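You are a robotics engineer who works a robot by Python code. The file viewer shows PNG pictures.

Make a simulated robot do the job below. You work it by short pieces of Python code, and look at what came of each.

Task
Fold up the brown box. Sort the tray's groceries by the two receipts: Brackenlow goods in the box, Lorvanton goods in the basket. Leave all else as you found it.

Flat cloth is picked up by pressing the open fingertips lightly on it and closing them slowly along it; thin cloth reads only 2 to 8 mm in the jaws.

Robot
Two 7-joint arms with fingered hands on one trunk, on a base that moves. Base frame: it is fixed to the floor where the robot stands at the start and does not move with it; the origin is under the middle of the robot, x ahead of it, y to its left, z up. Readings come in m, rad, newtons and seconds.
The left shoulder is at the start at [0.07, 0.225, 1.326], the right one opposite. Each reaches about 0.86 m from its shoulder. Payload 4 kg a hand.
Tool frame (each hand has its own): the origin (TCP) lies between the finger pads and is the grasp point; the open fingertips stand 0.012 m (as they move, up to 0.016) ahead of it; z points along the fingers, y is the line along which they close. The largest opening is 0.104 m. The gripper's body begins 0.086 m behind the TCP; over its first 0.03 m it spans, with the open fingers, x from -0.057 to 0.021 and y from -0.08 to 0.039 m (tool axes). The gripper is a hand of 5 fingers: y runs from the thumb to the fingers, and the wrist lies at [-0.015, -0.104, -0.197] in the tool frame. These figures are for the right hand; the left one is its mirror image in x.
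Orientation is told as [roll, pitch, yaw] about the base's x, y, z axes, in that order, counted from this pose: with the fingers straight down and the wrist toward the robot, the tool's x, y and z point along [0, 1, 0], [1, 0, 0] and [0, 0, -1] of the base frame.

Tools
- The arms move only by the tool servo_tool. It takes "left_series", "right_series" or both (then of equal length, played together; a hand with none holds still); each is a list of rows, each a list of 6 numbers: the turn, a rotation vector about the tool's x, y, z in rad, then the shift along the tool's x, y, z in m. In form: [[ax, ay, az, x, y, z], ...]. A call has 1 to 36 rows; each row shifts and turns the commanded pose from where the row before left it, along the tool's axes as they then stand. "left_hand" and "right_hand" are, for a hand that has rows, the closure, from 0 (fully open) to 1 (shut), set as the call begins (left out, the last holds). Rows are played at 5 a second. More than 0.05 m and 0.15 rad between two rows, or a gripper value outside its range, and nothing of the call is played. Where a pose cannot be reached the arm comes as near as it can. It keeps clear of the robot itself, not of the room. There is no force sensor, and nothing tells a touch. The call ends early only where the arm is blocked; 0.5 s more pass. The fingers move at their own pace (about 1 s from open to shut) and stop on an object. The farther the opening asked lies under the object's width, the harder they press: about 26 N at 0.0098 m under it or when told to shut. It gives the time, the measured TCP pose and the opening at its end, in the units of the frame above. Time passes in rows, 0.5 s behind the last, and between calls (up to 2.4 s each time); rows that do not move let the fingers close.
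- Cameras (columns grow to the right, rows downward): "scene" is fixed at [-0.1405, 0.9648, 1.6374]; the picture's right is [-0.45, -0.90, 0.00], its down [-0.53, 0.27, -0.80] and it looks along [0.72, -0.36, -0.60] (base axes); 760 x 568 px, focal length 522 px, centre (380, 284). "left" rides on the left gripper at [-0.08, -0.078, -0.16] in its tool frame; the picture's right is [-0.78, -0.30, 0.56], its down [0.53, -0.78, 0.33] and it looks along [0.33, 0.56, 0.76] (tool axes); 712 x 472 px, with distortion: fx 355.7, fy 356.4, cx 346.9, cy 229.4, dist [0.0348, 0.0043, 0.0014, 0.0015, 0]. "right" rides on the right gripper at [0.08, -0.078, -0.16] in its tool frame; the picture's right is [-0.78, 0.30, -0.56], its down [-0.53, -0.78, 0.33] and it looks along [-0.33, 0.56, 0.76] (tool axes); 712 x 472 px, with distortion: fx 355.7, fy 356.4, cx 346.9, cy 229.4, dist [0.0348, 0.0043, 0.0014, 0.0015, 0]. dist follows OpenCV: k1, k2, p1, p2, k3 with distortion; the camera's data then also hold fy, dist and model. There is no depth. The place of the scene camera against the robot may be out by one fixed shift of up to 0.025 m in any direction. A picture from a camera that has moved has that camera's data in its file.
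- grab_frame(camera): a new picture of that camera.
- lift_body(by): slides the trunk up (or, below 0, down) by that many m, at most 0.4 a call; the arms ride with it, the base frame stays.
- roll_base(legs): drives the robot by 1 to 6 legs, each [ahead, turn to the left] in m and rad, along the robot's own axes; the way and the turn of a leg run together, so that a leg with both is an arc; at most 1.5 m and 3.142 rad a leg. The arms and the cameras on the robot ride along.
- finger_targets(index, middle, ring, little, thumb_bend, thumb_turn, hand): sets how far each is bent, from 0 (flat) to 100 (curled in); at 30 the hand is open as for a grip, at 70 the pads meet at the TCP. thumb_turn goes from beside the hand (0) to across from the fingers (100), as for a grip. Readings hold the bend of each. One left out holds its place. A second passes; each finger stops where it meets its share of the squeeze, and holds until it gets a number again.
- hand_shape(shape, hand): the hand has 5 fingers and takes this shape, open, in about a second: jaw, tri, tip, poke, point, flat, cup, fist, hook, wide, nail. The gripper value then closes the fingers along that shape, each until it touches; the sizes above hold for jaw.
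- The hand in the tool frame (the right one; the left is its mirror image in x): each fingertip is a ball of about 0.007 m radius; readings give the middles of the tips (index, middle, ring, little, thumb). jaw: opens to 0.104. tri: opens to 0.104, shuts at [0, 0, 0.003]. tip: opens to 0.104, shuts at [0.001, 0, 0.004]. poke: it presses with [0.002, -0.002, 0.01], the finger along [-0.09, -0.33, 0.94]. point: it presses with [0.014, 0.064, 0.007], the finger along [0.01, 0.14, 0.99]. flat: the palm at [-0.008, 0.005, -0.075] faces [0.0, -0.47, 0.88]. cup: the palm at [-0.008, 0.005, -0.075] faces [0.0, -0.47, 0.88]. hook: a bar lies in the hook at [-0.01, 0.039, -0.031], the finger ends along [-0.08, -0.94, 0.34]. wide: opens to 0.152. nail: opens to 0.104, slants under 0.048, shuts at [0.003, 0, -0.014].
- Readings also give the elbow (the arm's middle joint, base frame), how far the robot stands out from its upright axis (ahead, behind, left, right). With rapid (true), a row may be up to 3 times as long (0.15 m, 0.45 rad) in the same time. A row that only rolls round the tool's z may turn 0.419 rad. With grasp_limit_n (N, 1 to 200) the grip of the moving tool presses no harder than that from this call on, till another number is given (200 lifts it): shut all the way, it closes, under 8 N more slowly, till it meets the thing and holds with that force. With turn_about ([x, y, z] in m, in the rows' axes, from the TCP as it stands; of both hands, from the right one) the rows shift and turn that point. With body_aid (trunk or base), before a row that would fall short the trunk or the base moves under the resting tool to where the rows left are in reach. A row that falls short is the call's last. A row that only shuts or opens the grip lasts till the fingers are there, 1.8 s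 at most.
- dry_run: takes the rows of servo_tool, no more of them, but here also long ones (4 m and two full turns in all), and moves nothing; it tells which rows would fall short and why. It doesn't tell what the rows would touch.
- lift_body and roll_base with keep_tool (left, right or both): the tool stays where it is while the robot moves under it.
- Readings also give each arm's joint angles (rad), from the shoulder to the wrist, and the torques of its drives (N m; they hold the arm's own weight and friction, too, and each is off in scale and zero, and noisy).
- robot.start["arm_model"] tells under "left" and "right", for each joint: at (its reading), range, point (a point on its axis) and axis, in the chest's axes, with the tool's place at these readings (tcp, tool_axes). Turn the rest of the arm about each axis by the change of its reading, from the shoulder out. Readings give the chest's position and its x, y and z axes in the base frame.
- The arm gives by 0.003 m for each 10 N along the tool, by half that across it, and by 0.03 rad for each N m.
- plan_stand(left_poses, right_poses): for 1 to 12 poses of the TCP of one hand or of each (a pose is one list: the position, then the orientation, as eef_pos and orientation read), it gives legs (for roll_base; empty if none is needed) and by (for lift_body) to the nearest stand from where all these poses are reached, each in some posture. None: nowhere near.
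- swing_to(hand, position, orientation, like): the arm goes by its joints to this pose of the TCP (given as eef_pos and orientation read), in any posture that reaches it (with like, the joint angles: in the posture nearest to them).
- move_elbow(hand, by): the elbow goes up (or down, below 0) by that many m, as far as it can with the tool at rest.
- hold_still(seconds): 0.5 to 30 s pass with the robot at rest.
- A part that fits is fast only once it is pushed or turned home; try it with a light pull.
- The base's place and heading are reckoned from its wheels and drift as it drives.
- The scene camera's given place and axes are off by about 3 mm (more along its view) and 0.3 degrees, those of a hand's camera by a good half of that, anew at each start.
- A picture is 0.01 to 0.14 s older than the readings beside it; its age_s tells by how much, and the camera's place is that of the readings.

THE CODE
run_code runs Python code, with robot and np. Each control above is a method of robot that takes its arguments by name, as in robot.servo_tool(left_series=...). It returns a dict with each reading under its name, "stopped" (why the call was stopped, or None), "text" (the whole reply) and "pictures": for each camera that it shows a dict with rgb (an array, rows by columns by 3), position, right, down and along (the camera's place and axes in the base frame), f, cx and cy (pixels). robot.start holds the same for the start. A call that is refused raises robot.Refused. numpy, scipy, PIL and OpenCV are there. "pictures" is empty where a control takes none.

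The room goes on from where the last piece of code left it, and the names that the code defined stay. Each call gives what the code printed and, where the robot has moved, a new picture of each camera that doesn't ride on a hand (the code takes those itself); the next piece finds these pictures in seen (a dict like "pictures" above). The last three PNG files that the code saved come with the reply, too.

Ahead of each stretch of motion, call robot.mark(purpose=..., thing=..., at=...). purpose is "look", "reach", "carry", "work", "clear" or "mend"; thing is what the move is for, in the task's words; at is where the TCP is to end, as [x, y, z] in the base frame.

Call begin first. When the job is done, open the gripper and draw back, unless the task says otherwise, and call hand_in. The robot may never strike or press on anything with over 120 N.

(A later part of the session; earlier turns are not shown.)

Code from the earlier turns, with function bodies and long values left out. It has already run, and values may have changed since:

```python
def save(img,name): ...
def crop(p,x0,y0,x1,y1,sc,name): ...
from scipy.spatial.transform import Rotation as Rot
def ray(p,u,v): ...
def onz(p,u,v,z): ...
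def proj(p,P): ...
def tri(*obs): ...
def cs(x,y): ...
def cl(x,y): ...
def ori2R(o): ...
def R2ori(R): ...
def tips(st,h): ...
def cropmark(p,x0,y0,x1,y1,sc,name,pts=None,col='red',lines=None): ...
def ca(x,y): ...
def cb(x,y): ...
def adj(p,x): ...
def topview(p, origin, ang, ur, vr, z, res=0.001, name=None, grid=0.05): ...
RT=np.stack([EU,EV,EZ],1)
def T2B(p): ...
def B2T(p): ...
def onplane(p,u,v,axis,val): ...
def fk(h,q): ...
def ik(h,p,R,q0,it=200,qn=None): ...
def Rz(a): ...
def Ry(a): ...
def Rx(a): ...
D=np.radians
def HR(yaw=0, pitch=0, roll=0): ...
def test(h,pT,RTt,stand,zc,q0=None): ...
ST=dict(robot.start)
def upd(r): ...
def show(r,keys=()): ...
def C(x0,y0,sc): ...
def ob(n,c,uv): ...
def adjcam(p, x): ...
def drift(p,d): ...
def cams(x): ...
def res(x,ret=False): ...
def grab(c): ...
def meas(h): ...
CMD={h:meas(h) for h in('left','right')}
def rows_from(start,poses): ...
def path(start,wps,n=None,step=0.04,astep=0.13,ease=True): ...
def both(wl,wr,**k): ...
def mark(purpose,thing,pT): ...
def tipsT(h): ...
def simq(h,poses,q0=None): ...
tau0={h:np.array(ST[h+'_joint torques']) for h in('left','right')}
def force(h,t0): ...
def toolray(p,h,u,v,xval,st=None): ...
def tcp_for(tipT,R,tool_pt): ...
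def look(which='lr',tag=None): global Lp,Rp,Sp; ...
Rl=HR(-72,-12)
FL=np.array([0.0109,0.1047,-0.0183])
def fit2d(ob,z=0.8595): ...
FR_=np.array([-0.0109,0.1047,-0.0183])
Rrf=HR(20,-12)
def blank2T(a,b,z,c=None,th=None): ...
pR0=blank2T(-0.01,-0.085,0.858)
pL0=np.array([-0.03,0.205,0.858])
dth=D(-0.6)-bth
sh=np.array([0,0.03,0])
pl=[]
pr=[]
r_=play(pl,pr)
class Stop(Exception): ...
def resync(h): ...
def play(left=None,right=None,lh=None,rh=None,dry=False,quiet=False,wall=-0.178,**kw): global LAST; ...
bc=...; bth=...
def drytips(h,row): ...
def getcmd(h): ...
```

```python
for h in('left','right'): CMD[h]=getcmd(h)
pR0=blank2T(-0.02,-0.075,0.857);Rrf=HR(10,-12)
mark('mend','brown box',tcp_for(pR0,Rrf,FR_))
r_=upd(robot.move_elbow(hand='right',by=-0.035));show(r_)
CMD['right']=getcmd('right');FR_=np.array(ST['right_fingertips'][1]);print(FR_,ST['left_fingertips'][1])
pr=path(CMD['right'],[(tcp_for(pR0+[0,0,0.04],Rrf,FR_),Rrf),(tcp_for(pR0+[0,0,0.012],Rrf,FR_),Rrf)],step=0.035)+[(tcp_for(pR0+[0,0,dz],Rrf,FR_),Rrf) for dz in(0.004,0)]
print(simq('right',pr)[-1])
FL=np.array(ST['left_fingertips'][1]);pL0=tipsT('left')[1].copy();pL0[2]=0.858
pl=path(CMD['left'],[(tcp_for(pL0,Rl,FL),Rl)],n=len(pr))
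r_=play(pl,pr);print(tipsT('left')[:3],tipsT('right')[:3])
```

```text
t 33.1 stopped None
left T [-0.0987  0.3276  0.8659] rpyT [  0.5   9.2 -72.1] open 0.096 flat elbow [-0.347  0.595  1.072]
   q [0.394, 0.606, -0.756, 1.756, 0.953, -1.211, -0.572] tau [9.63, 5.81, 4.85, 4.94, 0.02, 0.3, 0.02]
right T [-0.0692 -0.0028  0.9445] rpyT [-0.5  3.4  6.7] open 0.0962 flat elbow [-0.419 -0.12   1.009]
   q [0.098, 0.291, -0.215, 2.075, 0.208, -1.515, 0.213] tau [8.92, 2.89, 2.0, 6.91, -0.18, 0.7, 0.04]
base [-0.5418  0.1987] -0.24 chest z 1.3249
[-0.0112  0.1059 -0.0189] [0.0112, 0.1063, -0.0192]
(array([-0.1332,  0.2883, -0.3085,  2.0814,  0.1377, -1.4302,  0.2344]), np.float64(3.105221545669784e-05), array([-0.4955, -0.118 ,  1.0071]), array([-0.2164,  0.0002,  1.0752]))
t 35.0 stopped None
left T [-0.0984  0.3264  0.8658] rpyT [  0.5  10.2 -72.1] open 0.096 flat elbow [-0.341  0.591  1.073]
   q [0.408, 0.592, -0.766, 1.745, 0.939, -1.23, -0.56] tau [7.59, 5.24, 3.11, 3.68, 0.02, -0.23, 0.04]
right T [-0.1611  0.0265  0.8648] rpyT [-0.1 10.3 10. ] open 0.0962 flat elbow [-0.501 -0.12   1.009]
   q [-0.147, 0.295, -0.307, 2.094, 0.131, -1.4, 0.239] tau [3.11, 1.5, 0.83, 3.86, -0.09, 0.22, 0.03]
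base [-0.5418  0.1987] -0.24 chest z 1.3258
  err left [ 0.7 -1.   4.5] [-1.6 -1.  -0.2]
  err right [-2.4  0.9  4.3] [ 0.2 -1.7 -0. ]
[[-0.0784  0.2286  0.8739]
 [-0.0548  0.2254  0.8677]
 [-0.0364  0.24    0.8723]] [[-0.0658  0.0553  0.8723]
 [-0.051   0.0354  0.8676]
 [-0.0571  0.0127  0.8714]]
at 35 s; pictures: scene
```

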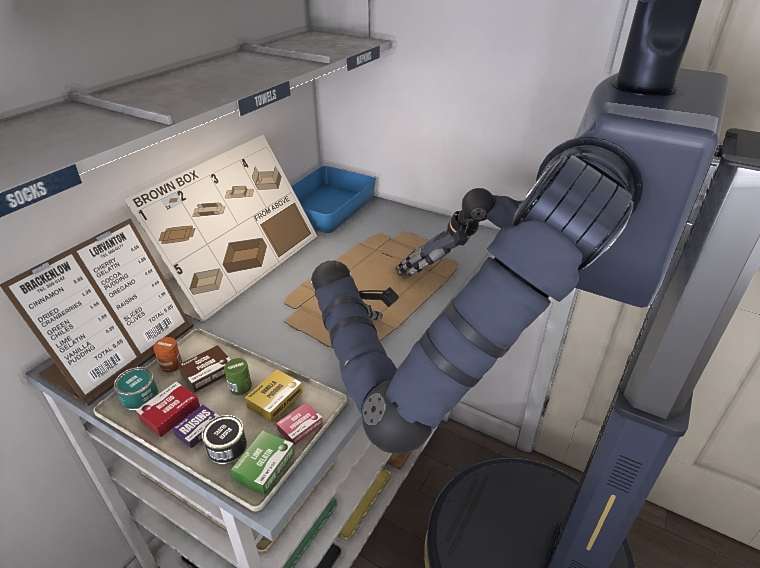

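```python
dth=D(-0.6)-bth;sh=np.array([0,0.02,0])
pl=[];pr=[]
for f in(0.15,0.45,0.8,1):
    Rq=Rz(dth*f*1.1);q=pR0+sh*f
    pr.append((tcp_for(q,Rrf,FR_),Rrf));pl.append((tcp_for(q+Rq@(pL0-pR0),Rl,FL),Rl))
mark('work','brown box',pl[-1][0])
r_=play(pl,pr);print(tipsT('left')[1],tipsT('right')[1])
look()
```

```text
t 36.3 stopped None
left T [-0.1183  0.3429  0.8664] rpyT [  0.6  10.2 -71.5] open 0.096 flat elbow [-0.364  0.613  1.08 ]
   q [0.347, 0.663, -0.747, 1.824, 0.944, -1.208, -0.543] tau [6.93, 8.65, 2.78, 3.58, -0.05, -1.71, 0.01]
right T [-0.1568  0.0441  0.8645] rpyT [-0.2  9.9  9.3] open 0.0962 flat elbow [-0.497 -0.106  1.006]
   q [-0.129, 0.253, -0.351, 2.086, 0.07, -1.415, 0.269] tau [1.74, -0.2, -1.25, 3.49, 0.99, -0.34, -0.2]
base [-0.5416  0.1987] -0.24 chest z 1.3255
  err left [ 1.8 -2.9  5.1] [-1.5 -1.1  0.4]
  err right [ 2.  -1.6  4. ] [ 0.1 -2.1 -0.6]
[-0.0733  0.2435  0.8689] [-0.0463  0.0495  0.8682]
at 36 s; pictures: scene, l.png, r.png
```

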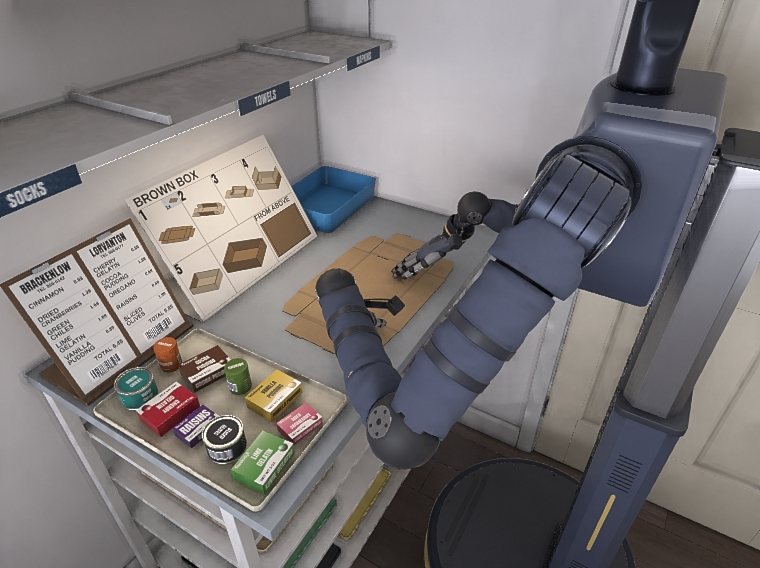

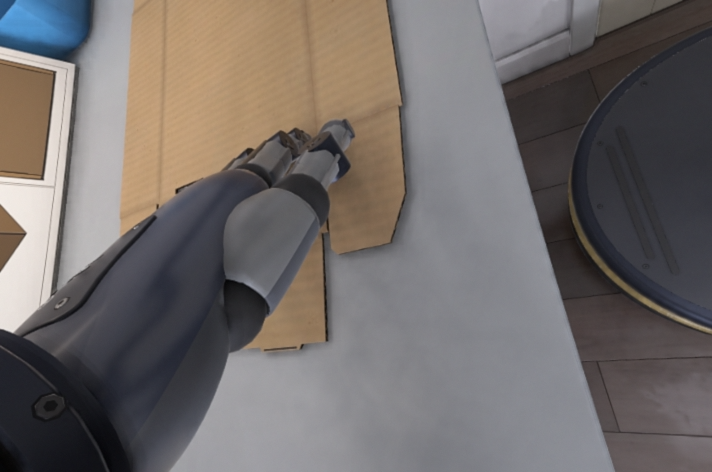

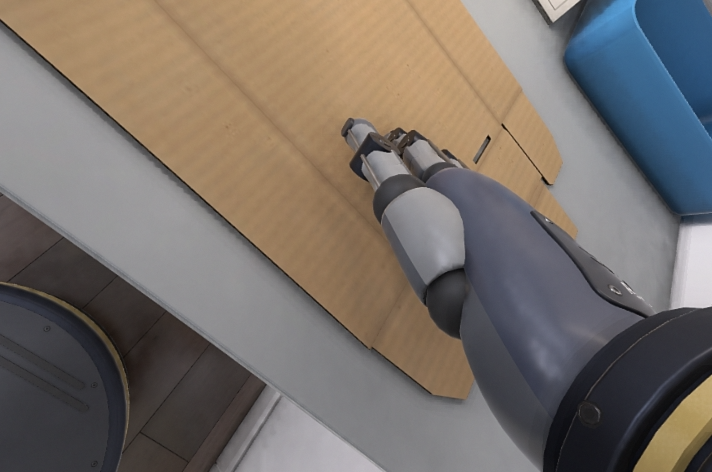

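```python
bc,bth=fit2d([('wNL',Lp,(402,104)),('eNL',Lp,(327,341)),('tNL',Lp,(391,243)),('rootFR',Rp,(502,123)),('sFR',Rp,(482,149)),('wNR',Rp,(369,348)),('wFR',Rp,(521,87)),('eFL',Sp,(283,310))])
for uv in[(477,0),(530,190),(608,471)]: print(B2T(onz(Lp,*uv,0.857)))
for uv in[(0,188),(150,293),(370,458)]: print(B2T(onz(Rp,*uv,0.857)))
print(blank2T(-0.083,0,0),blank2T(-0.083,0.1175,0),blank2T(-0.083,-0.1175,0))
```

```text
centre [-0.018   0.1122] rot -4.05 res mm [10.  16.8 15.2 10.6  7.7  1.9 14.7 53.4]
[-0.2096  0.2     0.857 ]
[-0.2092  0.3101  0.857 ]
[-0.2061  0.4199  0.857 ]
[-0.2093  0.1795  0.857 ]
[-0.2092  0.1141  0.857 ]
[-0.2101 -0.0274  0.857 ]
[-0.1008  0.118   0.    ] [-0.0925  0.2352  0.    ] [-0.1091  0.0008  0.    ]
at 36 s; pictures: none, as the robot has not moved
```

```python
bc,bth=fit2d([('wNL',Lp,(402,104)),('eNL',Lp,(327,341)),('tNL',Lp,(391,243)),('rootFR',Rp,(502,123)),('sFR',Rp,(482,149)),('wNR',Rp,(369,348)),('wFR',Rp,(521,87))])
print(blank2T(-0.083,0,0),blank2T(-0.083,0.1175,0),blank2T(-0.083,-0.1175,0))
```

```text
centre [-0.0216  0.1199] rot -1.28 res mm [1.4 0.7 2.  2.5 2.3 1.2 0.8]
[-0.1046  0.1218  0.    ] [-0.1019  0.2392  0.    ] [-0.1072  0.0043  0.    ]
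at 36 s; pictures: none, as the robot has not moved
```

```python
mark('work','brown box',CMD['left'][0]+[-0.14,0,0])
r_=upd(robot.roll_base(legs=[[-0.14,0.0]]));show(r_);print(r_['text'].split('chest axes')[-1])
for h in('left','right'): CMD[h]=getcmd(h);print(h,CMD[h][0],np.degrees(R2ori(CMD[h][1])))
print(tipsT('left')[1],tipsT('right')[1])
look()
```

```text
t 38.2 stopped None
left T [-0.2585  0.3442  0.8663] rpyT [  0.6   9.9 -71.2] open 0.096 flat elbow [-0.503  0.613  1.081]
   q [0.344, 0.667, -0.742, 1.827, 0.949, -1.203, -0.546] tau [6.86, 5.89, 1.41, 3.01, 0.0, -0.92, -0.06]
right T [-0.2966  0.0482  0.867 ] rpyT [ 0.1  9.3 10.1] open 0.0962 flat elbow [-0.637 -0.107  1.004]
   q [-0.134, 0.258, -0.353, 2.093, 0.075, -1.403, 0.262] tau [1.03, 2.75, 0.52, 1.71, 0.22, -0.95, -0.07]
base [-0.6806  0.1939] 0.05 chest z 1.3264
: [[0.8418, 0.5398, 0.0021], [-0.5398, 0.8418, -0.0007], [-0.0022, -0.0005, 1.0]]
left [-0.2569  0.3443  0.8658] [  0.5566   9.8118 -71.3117]
right [-0.2944  0.0469  0.8663] [ 0.0648  9.3941 10.107 ]
[-0.2155  0.2464  0.8661] [-0.1902  0.0577  0.8664]
at 38 s; pictures: scene, l.png, r.png
```

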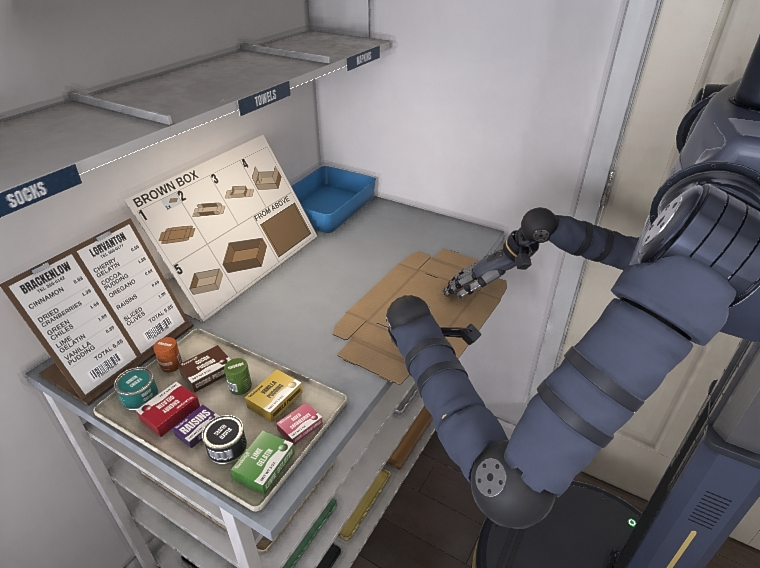

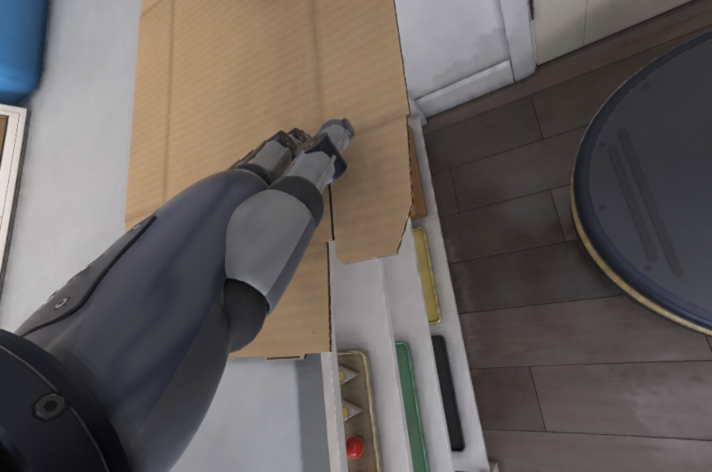

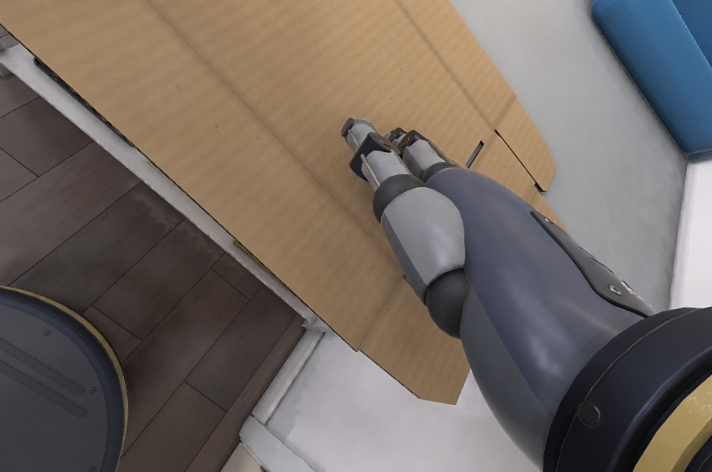

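```python
bc,bth=fit2d([('wNL',Lp,(410,114)),('eNL',Lp,(331,351)),('tNL',Lp,(397,253)),('rootFR',Rp,(495,129)),('sFR',Rp,(475,154)),('wNR',Rp,(356,351)),('wFR',Rp,(515,94))])
for uv in[(294,365),(297,420),(301,471)]: print('edge',B2T(onz(Lp,*uv,0.857)))
print(blank2T(-0.083,0,0),blank2T(-0.083,0.1175,0),blank2T(-0.083,-0.1175,0))
crop(Sp,320,230,520,400,5,'a.png');crop(Lp,220,200,460,472,4,'b.png')
```

```text
centre [-0.1659  0.1284] rot -1.98 res mm [0.7 1.  0.9 0.5 1.3 1.6 1.4]
edge [-0.204   0.3779  0.857 ]
edge [-0.2035  0.4069  0.857 ]
edge [-0.2039  0.4315  0.857 ]
[-0.2488  0.1312  0.    ] [-0.2448  0.2487  0.    ] [-0.2529  0.0138  0.    ]
at 38 s; pictures: a.png, b.png
```

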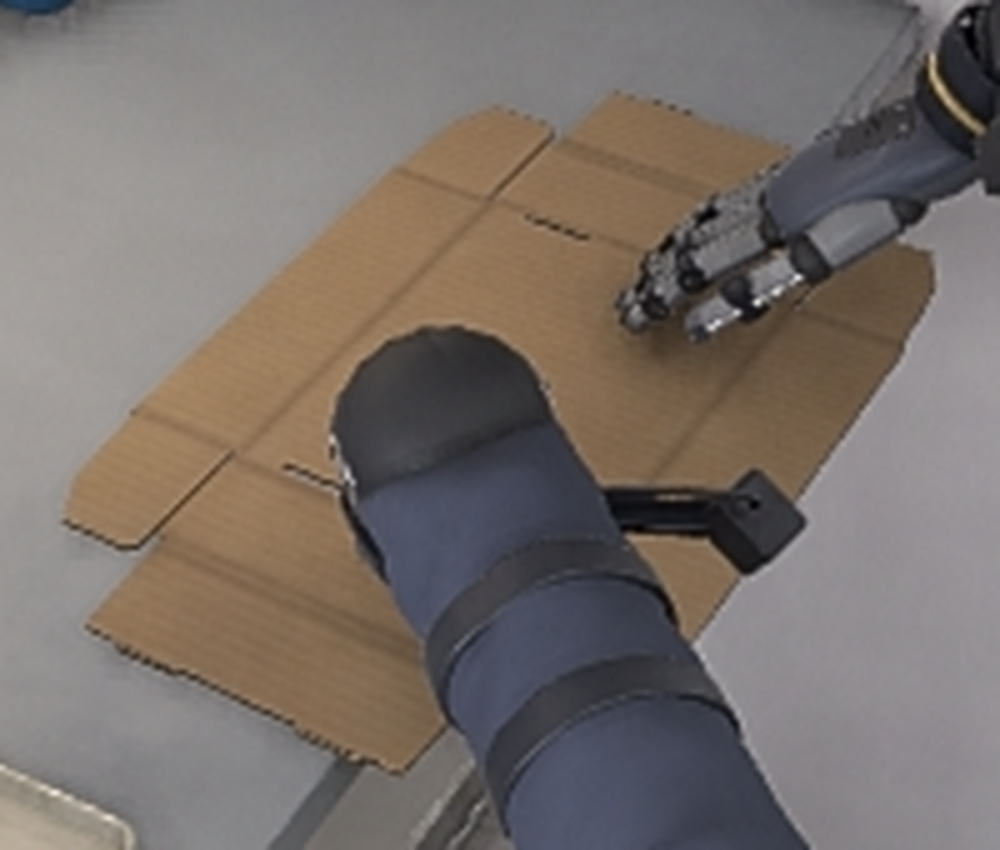

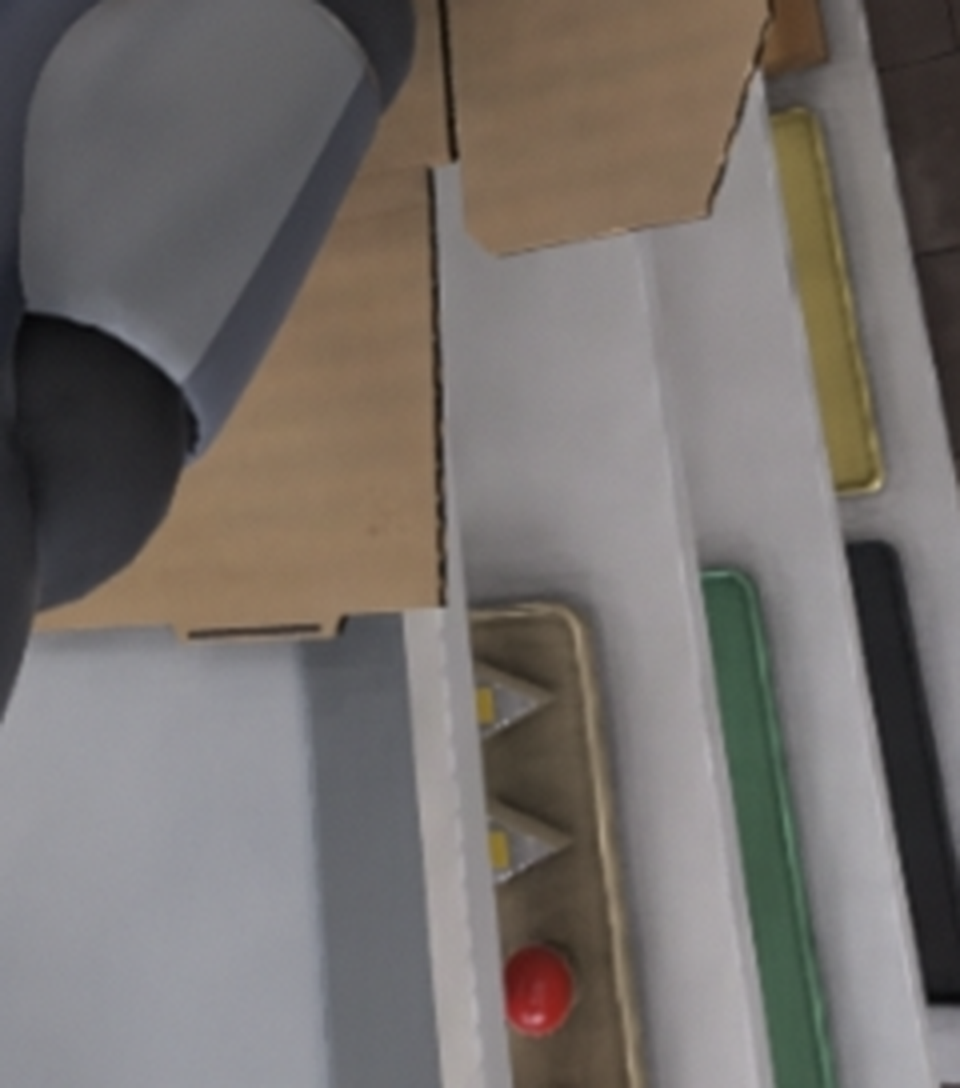

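```python
FL=np.array([0.0109,0.1047,-0.0183])
Rl=HR(-72,-12,-5)
print((Rl@(np.array(ST['left_fingertips'])-FL).T).T)
pRh=np.array([-0.02,0.07,0.915])
mark('reach','brown box',pRh)
tl_=tipsT('left')[1]
pl=path(CMD['left'],[(tcp_for(tl_+[-0.003,-0.003,0.014],Rl,FL),Rl),(tcp_for((-0.238,0.212,0.880),Rl,FL),Rl),(tcp_for((-0.24,0.21,0.873),Rl,FL),Rl)],step=0.015)
c=CMD['right']
pr=[c]*2+path(c,[(c[0]+[0.02,0.002,0.035],HR(8,-8)),(pRh,HR(0,0))],step=0.045)
print(len(pl),len(pr),simq('right',pr)[-1])
r_=play(pl,pr)
r_=upd(robot.hand_shape(shape='hook',hand='right'));print(r_['right_fingertips'],r_['right_bend'])
print(tipsT('left')[:3],tipsT('right'))
look()
```

```text
[[-0.022  -0.0004  0.0107]
 [-0.0014 -0.0006 -0.0003]
 [ 0.0194  0.0118  0.0051]
 [ 0.0352  0.0381  0.0194]
 [-0.0578  0.0232  0.0421]]
6 11 (array([ 0.5747,  0.0234, -0.3185,  1.2578,  0.0037, -1.1842,  0.3152]), np.float64(6.644358206074393e-06), array([-0.4182, -0.0316,  1.0605]), array([-0.1244,  0.055 ,  1.1123]))
t 40.9 stopped None
left T [-0.2845  0.307   0.8783] rpyT [ -4.8  11.8 -72.2] open 0.096 flat elbow [-0.492  0.594  1.071]
   q [0.377, 0.6, -0.789, 1.871, 0.941, -1.321, -0.415] tau [10.85, 3.96, 6.24, 6.13, 0.39, 0.84, 0.05]
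right T [-0.0197  0.0711  0.9156] rpyT [-0.1  0.2  0.3] open 0.0962 flat elbow [-0.402 -0.083  1.079]
   q [0.654, 0.194, -0.597, 1.281, 0.182, -1.185, 0.527] tau [16.17, 0.55, 3.54, 6.87, -0.55, 0.85, 0.05]
base [-0.6806  0.1939] 0.05 chest z 1.3246
  err left [0.1 0.  0.4] [-0.1 -0.2 -0.2]
  err right [0.3 1.1 0.6] [-0.1  0.2  0.3]
[[0.0079, 0.0348, -0.0143], [-0.0109, 0.0406, -0.0084], [-0.0294, 0.0341, -0.0148], [-0.0474, 0.0257, -0.0289], [0.0486, 0.0504, -0.0415]] [56.0, 48.0, 55.0, 62.0, 34.0, 14.0]
[[-0.2621  0.2095  0.8841]
 [-0.2393  0.2088  0.8728]
 [-0.2206  0.2216  0.8785]] [[0.0149 0.0778 0.9286]
 [0.0208 0.059  0.9228]
 [0.0143 0.0405 0.9293]
 [0.0059 0.0225 0.9434]
 [0.0305 0.1186 0.9557]]
at 42 s; pictures: scene, l.png, r.png
```

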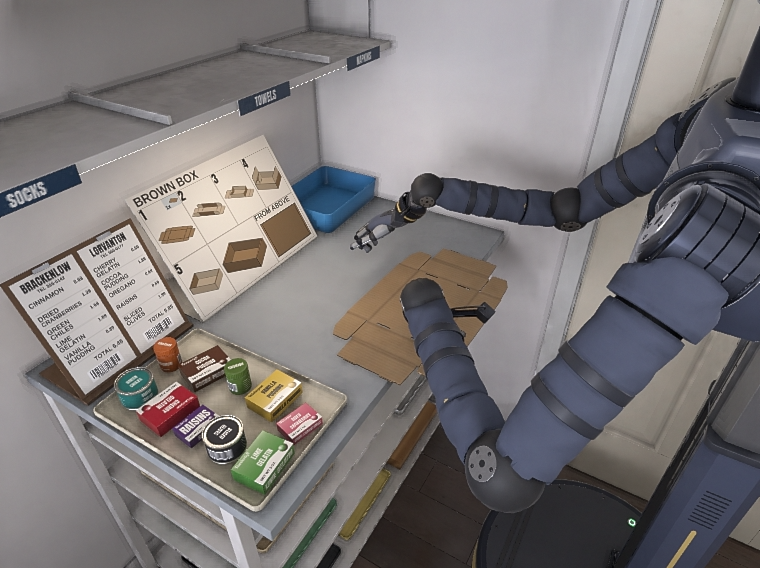

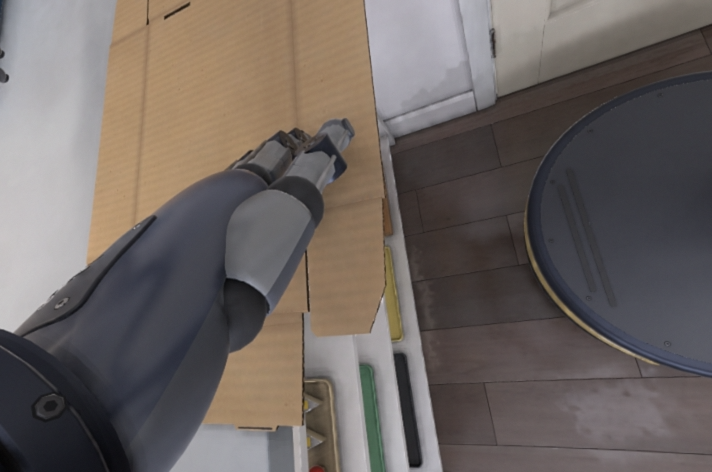

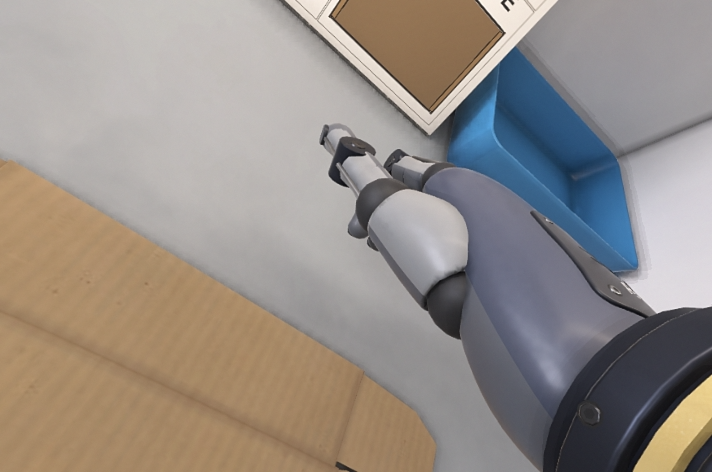

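```python
HK=np.array([-0.0109,0.0406,-0.0084]);Rh=HR(-2,0,10)
print((Rh@(np.array(ST['right_fingertips'])-HK).T).T)
mark('work','brown box',tcp_for((-0.24,0.21,0.8585),Rl,FL))
pr=path(CMD['right'],[(tcp_for((0.006,0.06,0.872),Rh,HK),Rh)],n=6)
pl=[(tcp_for((-0.24,0.21,z),Rl,FL),Rl) for z in(0.870,0.867,0.8645,0.862,0.860,0.8585)]
print(simq('right',pr)[-1])
r_=play(pl,pr);print(tipsT('left')[:3],tipsT('right'))
look()
crop(Sp,320,200,520,400,5,'a.png')
```

```text
[[-0.0052  0.0177  0.0091]
 [ 0.      0.      0.    ]
 [-0.0072 -0.0191  0.0031]
 [-0.0163 -0.039   0.0139]
 [ 0.0116  0.0525  0.0429]]
(array([ 0.5449,  0.2079, -0.5349,  1.2398,  0.2665, -0.9881,  0.5512]), np.float64(7.841030311153525e-05), array([-0.428 , -0.0888,  1.0555]), array([-0.1402,  0.0283,  1.0573]))
t 43.5 stopped None
left T [-0.2834  0.3068  0.8635] rpyT [ -4.9  11.6 -72.1] open 0.096 flat elbow [-0.497  0.592  1.066]
   q [0.363, 0.593, -0.798, 1.836, 0.932, -1.285, -0.442] tau [9.4, 4.72, 5.83, 6.35, 0.24, 0.81, 0.15]
right T [-0.0345  0.0746  0.8656] rpyT [ 9.6 -0.1 -1.8] open 0.0401 hook elbow [-0.428 -0.085  1.056]
   q [0.545, 0.204, -0.532, 1.239, 0.262, -0.99, 0.546] tau [15.32, 0.83, 2.96, 7.21, -0.31, 0.75, 0.01]
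base [-0.6806  0.1939] 0.05 chest z 1.3246
  err left [ 1.2 -0.2  0.1] [-0.4 -0.2 -0.2]
  err right [-0.3  1.  -0. ] [-0.4 -0.   0.2]
[[-0.2611  0.2094  0.8701]
 [-0.2384  0.2086  0.8589]
 [-0.2207  0.2219  0.8656]] [[-0.0016  0.0782  0.8836]
 [ 0.0022  0.0618  0.8752]
 [-0.0046  0.0431  0.8753]
 [-0.014   0.0228  0.8875]
 [ 0.0148  0.1156  0.9156]]
at 44 s; pictures: scene, l.png, r.png, a.png
```

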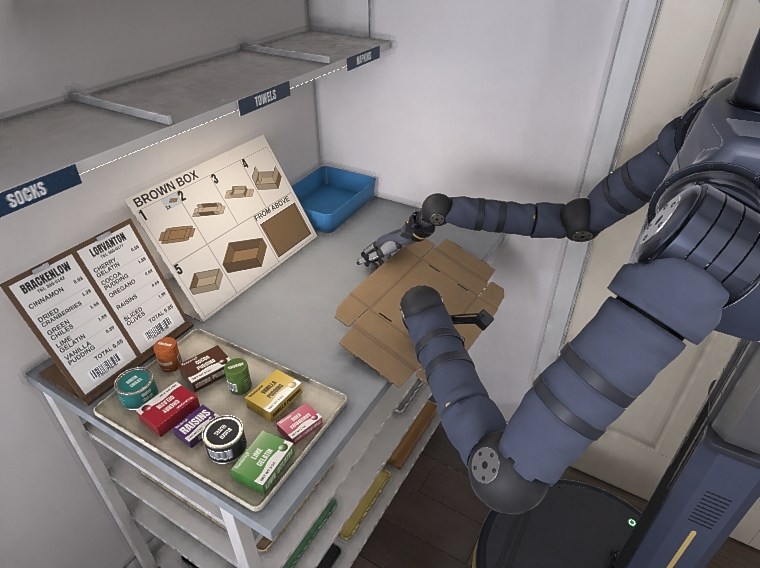

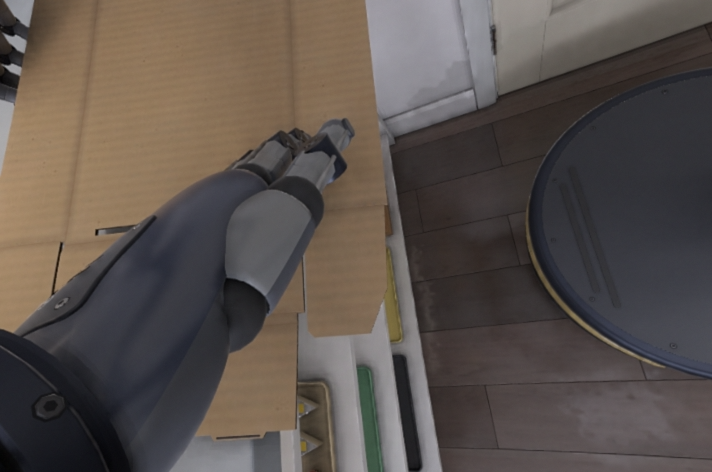

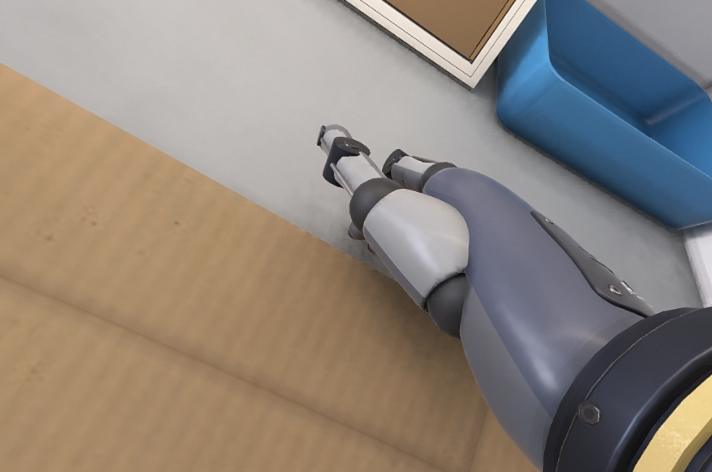

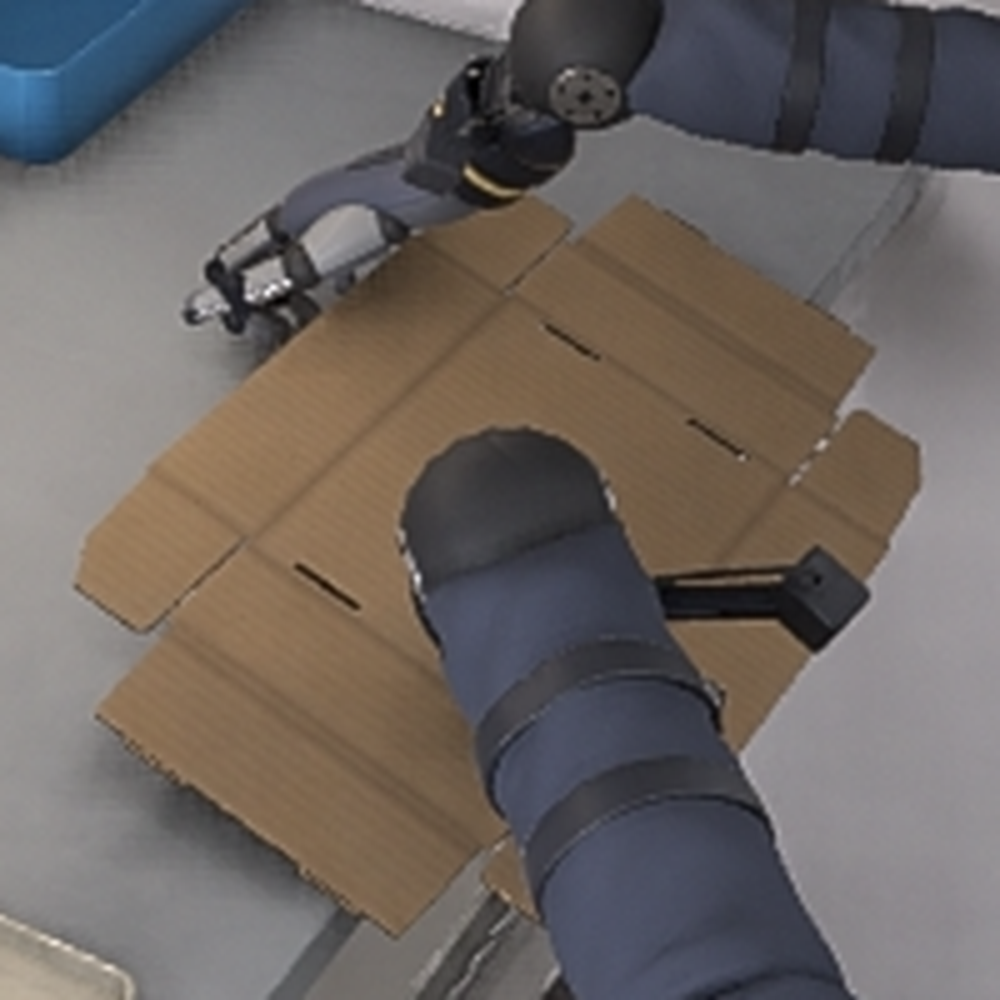

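```python
HK=np.array(ST['right_fingertips'][1]);print(HK)
def edge_on_tilt(p,u,v,Lr=0.181,ue=-0.2075):
    o,d=ray(p,u,v);o=B2T(o);d=d@RT
    ts=np.linspace(0.05,1.5,6000);X=o+ts[:,None]*d;f=np.hypot(X[:,0]-ue,X[:,2]-0.857)-Lr
    i=np.where((f[:-1]*f[1:]<0))[0];return X[i]
print(edge_on_tilt(Rp,0,62,0.184),edge_on_tilt(Rp,370,267,0.181))
c=CMD['right'];tgt=tcp_for((-0.038,0.06,0.8735),Rh,HK)
mark('reach','brown box',tgt)
pr=path(c,[(tgt,Rh)],step=0.012)
r_=play(None,pr);print(tipsT('right'))
look()
```

```text
[-0.0099  0.0371 -0.0114]
[[-0.0771  0.1701  0.9868]
 [-0.0354  0.2211  0.922 ]] [[-0.0783  0.108   0.9838]
 [-0.0338  0.0782  0.9079]]
t 45.0 stopped None
left T [-0.2835  0.3067  0.8639] rpyT [ -4.8  11.3 -72.3] open 0.096 flat elbow [-0.497  0.592  1.066]
   q [0.361, 0.595, -0.796, 1.838, 0.934, -1.281, -0.445] tau [9.66, 4.81, 5.47, 5.33, 0.08, 0.71, 0.06]
right T [-0.0761  0.0733  0.8644] rpyT [10.   0.1 -1.8] open 0.0401 hook elbow [-0.461 -0.1    1.042]
   q [0.426, 0.253, -0.525, 1.426, 0.234, -1.045, 0.59] tau [13.76, 0.54, 3.06, 6.87, -0.13, 0.7, -0.07]
base [-0.6805  0.1939] 0.05 chest z 1.3246
  err left [ 1.1 -0.3  0.5] [-0.6 -0.4 -0.3]
  err right [-1.4  0.3  0.4] [0.  0.1 0.2]
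[[-0.0431  0.0768  0.8823]
 [-0.0393  0.0604  0.8738]
 [-0.0461  0.0417  0.8738]
 [-0.0555  0.0213  0.8858]
 [-0.0265  0.112   0.914 ]]
at 45 s; pictures: scene, l.png, r.png
```

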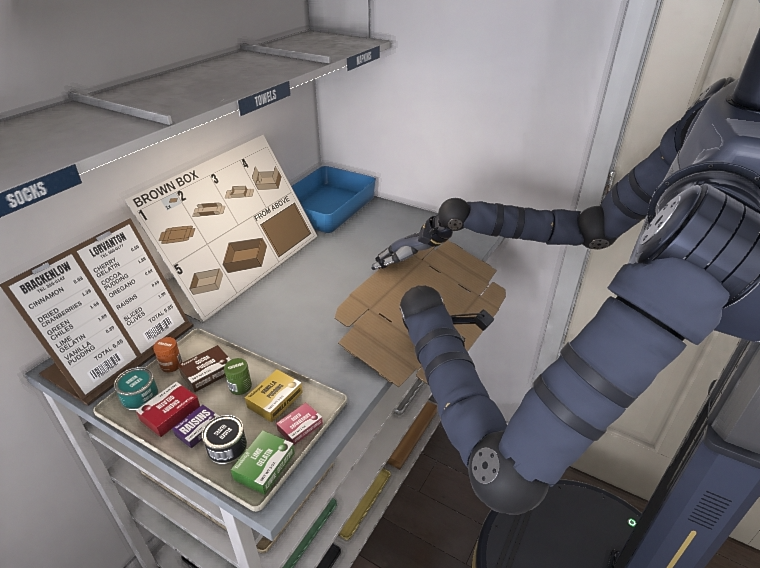

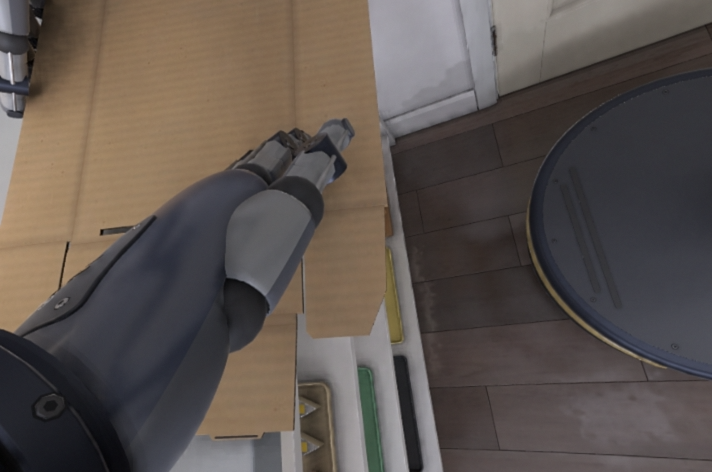

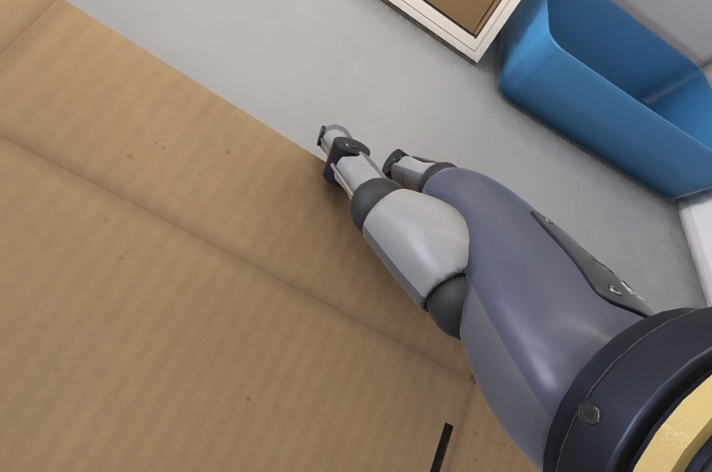

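```python
hold=np.array([-0.176,0.225,0.862]);Rhold=HR(-92,-1)
mark('reach','brown box',hold)
c=CMD['left']
pl=[(c[0]+[0,0,0.004],c[1]),(c[0]+[0,0,0.010],c[1])]
pl+=path(pl[-1],[(c[0]+[0.02,-0.012,0.035],HR(-76,-10,-3)),(hold+[0,0,0.048],Rhold)],step=0.04)
r_=play(pl,None,quiet=True)
r_=upd(robot.hand_shape(shape='jaw',hand='left'));show(r_)
tau0['left']=np.array(ST['left_joint torques']);tau0['right']=np.array(ST['right_joint torques'])
look()
```

```text
t 47.8 stopped None
left T [-0.1747  0.2254  0.909 ] rpyT [  0.    0.9 -92. ] open 0.097 jaw elbow [-0.402  0.515  1.086]
   q [0.668, 0.337, -0.82, 1.424, 1.19, -1.307, -0.944] tau [14.93, 0.46, 6.59, 6.09, 0.52, 0.48, 0.04]
right T [-0.0753  0.0735  0.8646] rpyT [10.   0.1 -1.8] open 0.0401 hook elbow [-0.461 -0.1    1.042]
   q [0.428, 0.251, -0.525, 1.426, 0.232, -1.045, 0.592] tau [13.36, 0.29, 3.25, 7.11, -0.26, 0.81, -0.02]
base [-0.6805  0.1939] 0.05 chest z 1.3245
at 48 s; pictures: scene, l.png, r.png
```

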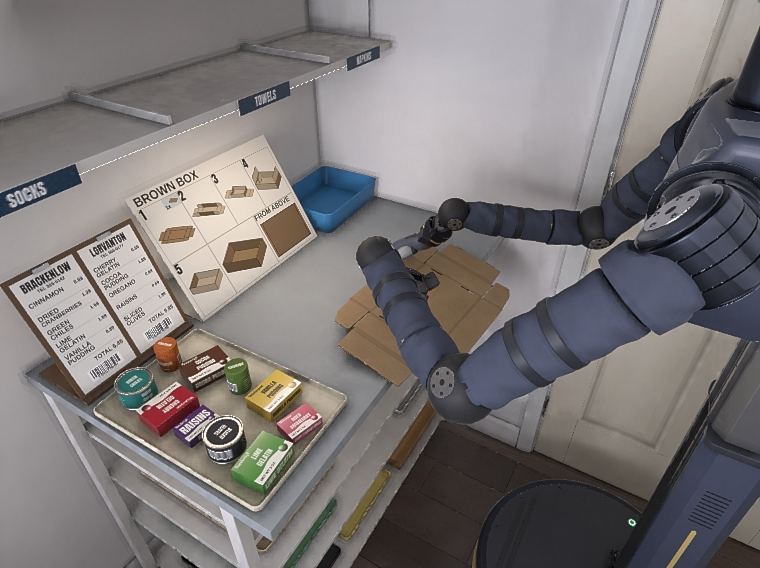

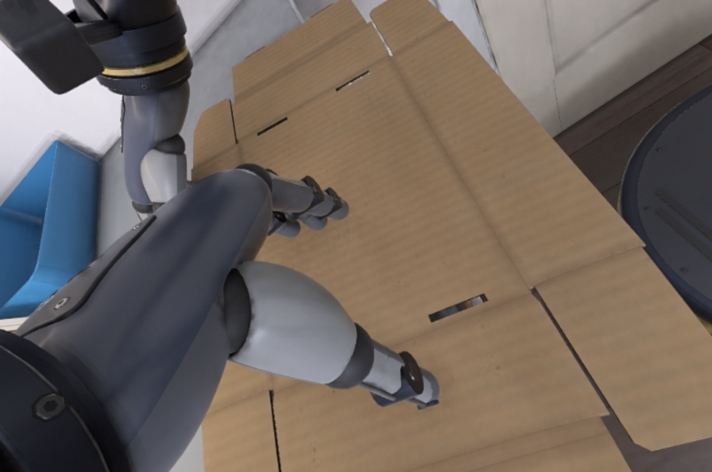

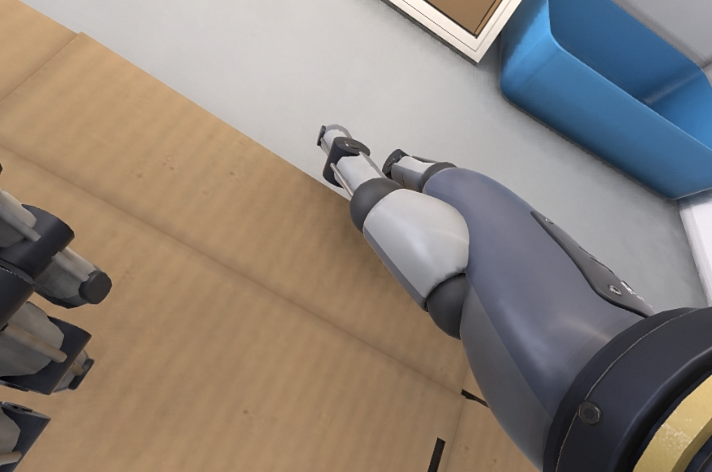

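```python
mark('work','brown box',hold)
pl=[(np.r_[hold[:2],z],Rhold) for z in(0.899,0.888,0.881,0.875,0.869,0.863)]
r_=play(pl);print(force('left',tau0['left']),force('right',tau0['right']));print(tipsT('right'));print(tipsT('left'))
look()
```

```text
t 49.6 stopped None
left T [-0.1742  0.2236  0.8747] rpyT [  0.9  -1.4 -92.1] open 0.0997 jaw elbow [-0.412  0.509  1.075]
   q [0.625, 0.319, -0.813, 1.337, 1.208, -1.223, -1.058] tau [6.28, 3.26, -1.57, -0.67, -1.61, -0.33, 0.1]
right T [-0.0764  0.0733  0.8628] rpyT [10.6  0.5 -1.8] open 0.0401 hook elbow [-0.461 -0.1    1.042]
   q [0.426, 0.251, -0.524, 1.415, 0.246, -1.038, 0.586] tau [16.6, 0.1, 4.19, 10.28, -0.47, 1.58, -0.12]
base [-0.6806  0.1939] 0.05 chest z 1.325
  err left [ 1.8 -1.4 11.7] [-2.5 -0.8 -0.1]
  err right [-1.8  0.3 -1.2] [0.6 0.4 0.2]
[  0.2  -2.5 -25. ] [-0.8 -1.   8.1]
[[-0.0434  0.0766  0.8805]
 [-0.0397  0.0603  0.8719]
 [-0.0465  0.0416  0.8717]
 [-0.0557  0.0211  0.8836]
 [-0.0266  0.1115  0.9125]]
[[-0.1821  0.1649  0.8739]
 [-0.1652  0.1647  0.8731]
 [-0.1483  0.1624  0.877 ]
 [-0.1329  0.165   0.8965]
 [-0.1706  0.2838  0.8725]]
at 50 s; pictures: scene, l.png, r.png
```

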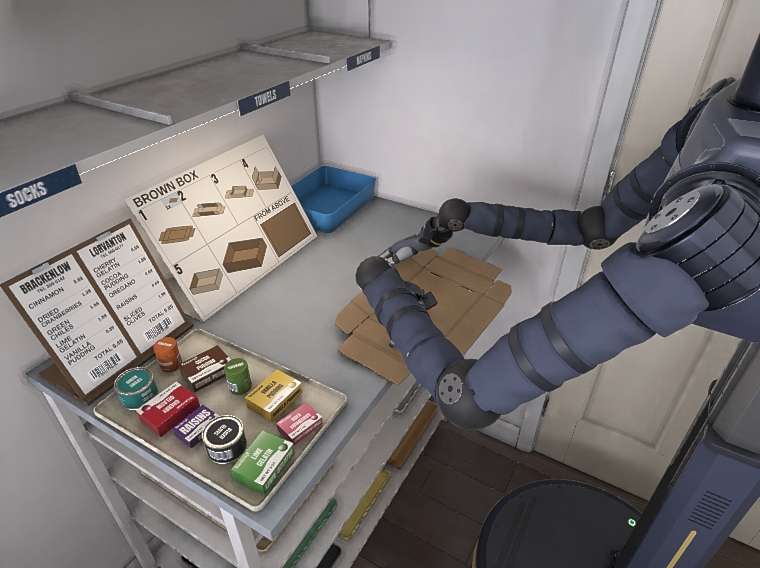

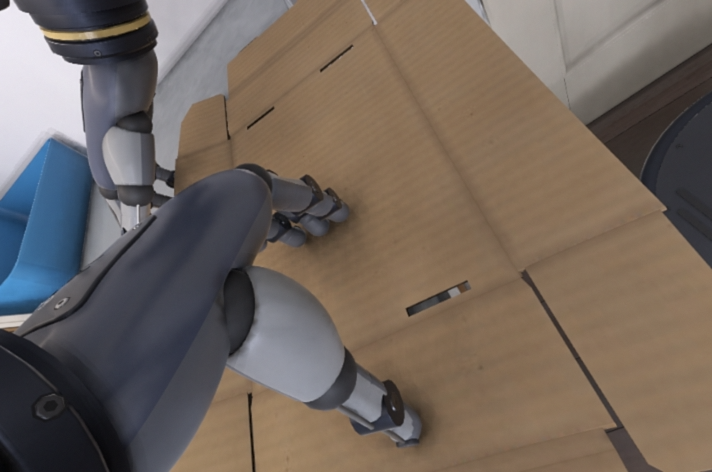

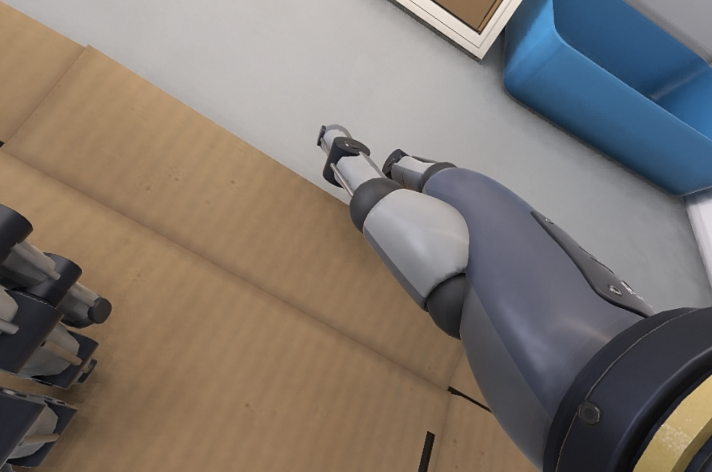

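```python
for k,(a,b) in dict(rootFR=((228,139),(450,388)),rootFL=((250,393),(3,144)),slotFRfar=((247,128),(431,433))).items():
    X_,e=tri((Lp,*a),(Rp,*b));print(k,B2T(X_),round(e[0]*1000,1))
for k,uv in dict(rootNL=(524,271),wNL=(666,209),rootNR=(376,25)).items(): print(k,B2T(onz(Lp,*uv,0.8595)))
crop(Sp,320,220,520,400,5,'a.png');crop(Lp,70,60,290,240,5,'b.png')
```

```text
rootFR [-0.1038  0.0077  0.8743] 1.0
rootFL [-0.0824  0.236   0.8717] 1.5
slotFRfar [-0.1266  0.0138  0.8719] 0.7
rootNL [-0.2478  0.2514  0.8595]
wNL [-0.302   0.257   0.8595]
rootNR [-0.2675  0.0216  0.8595]
at 50 s; pictures: a.png, b.png
```

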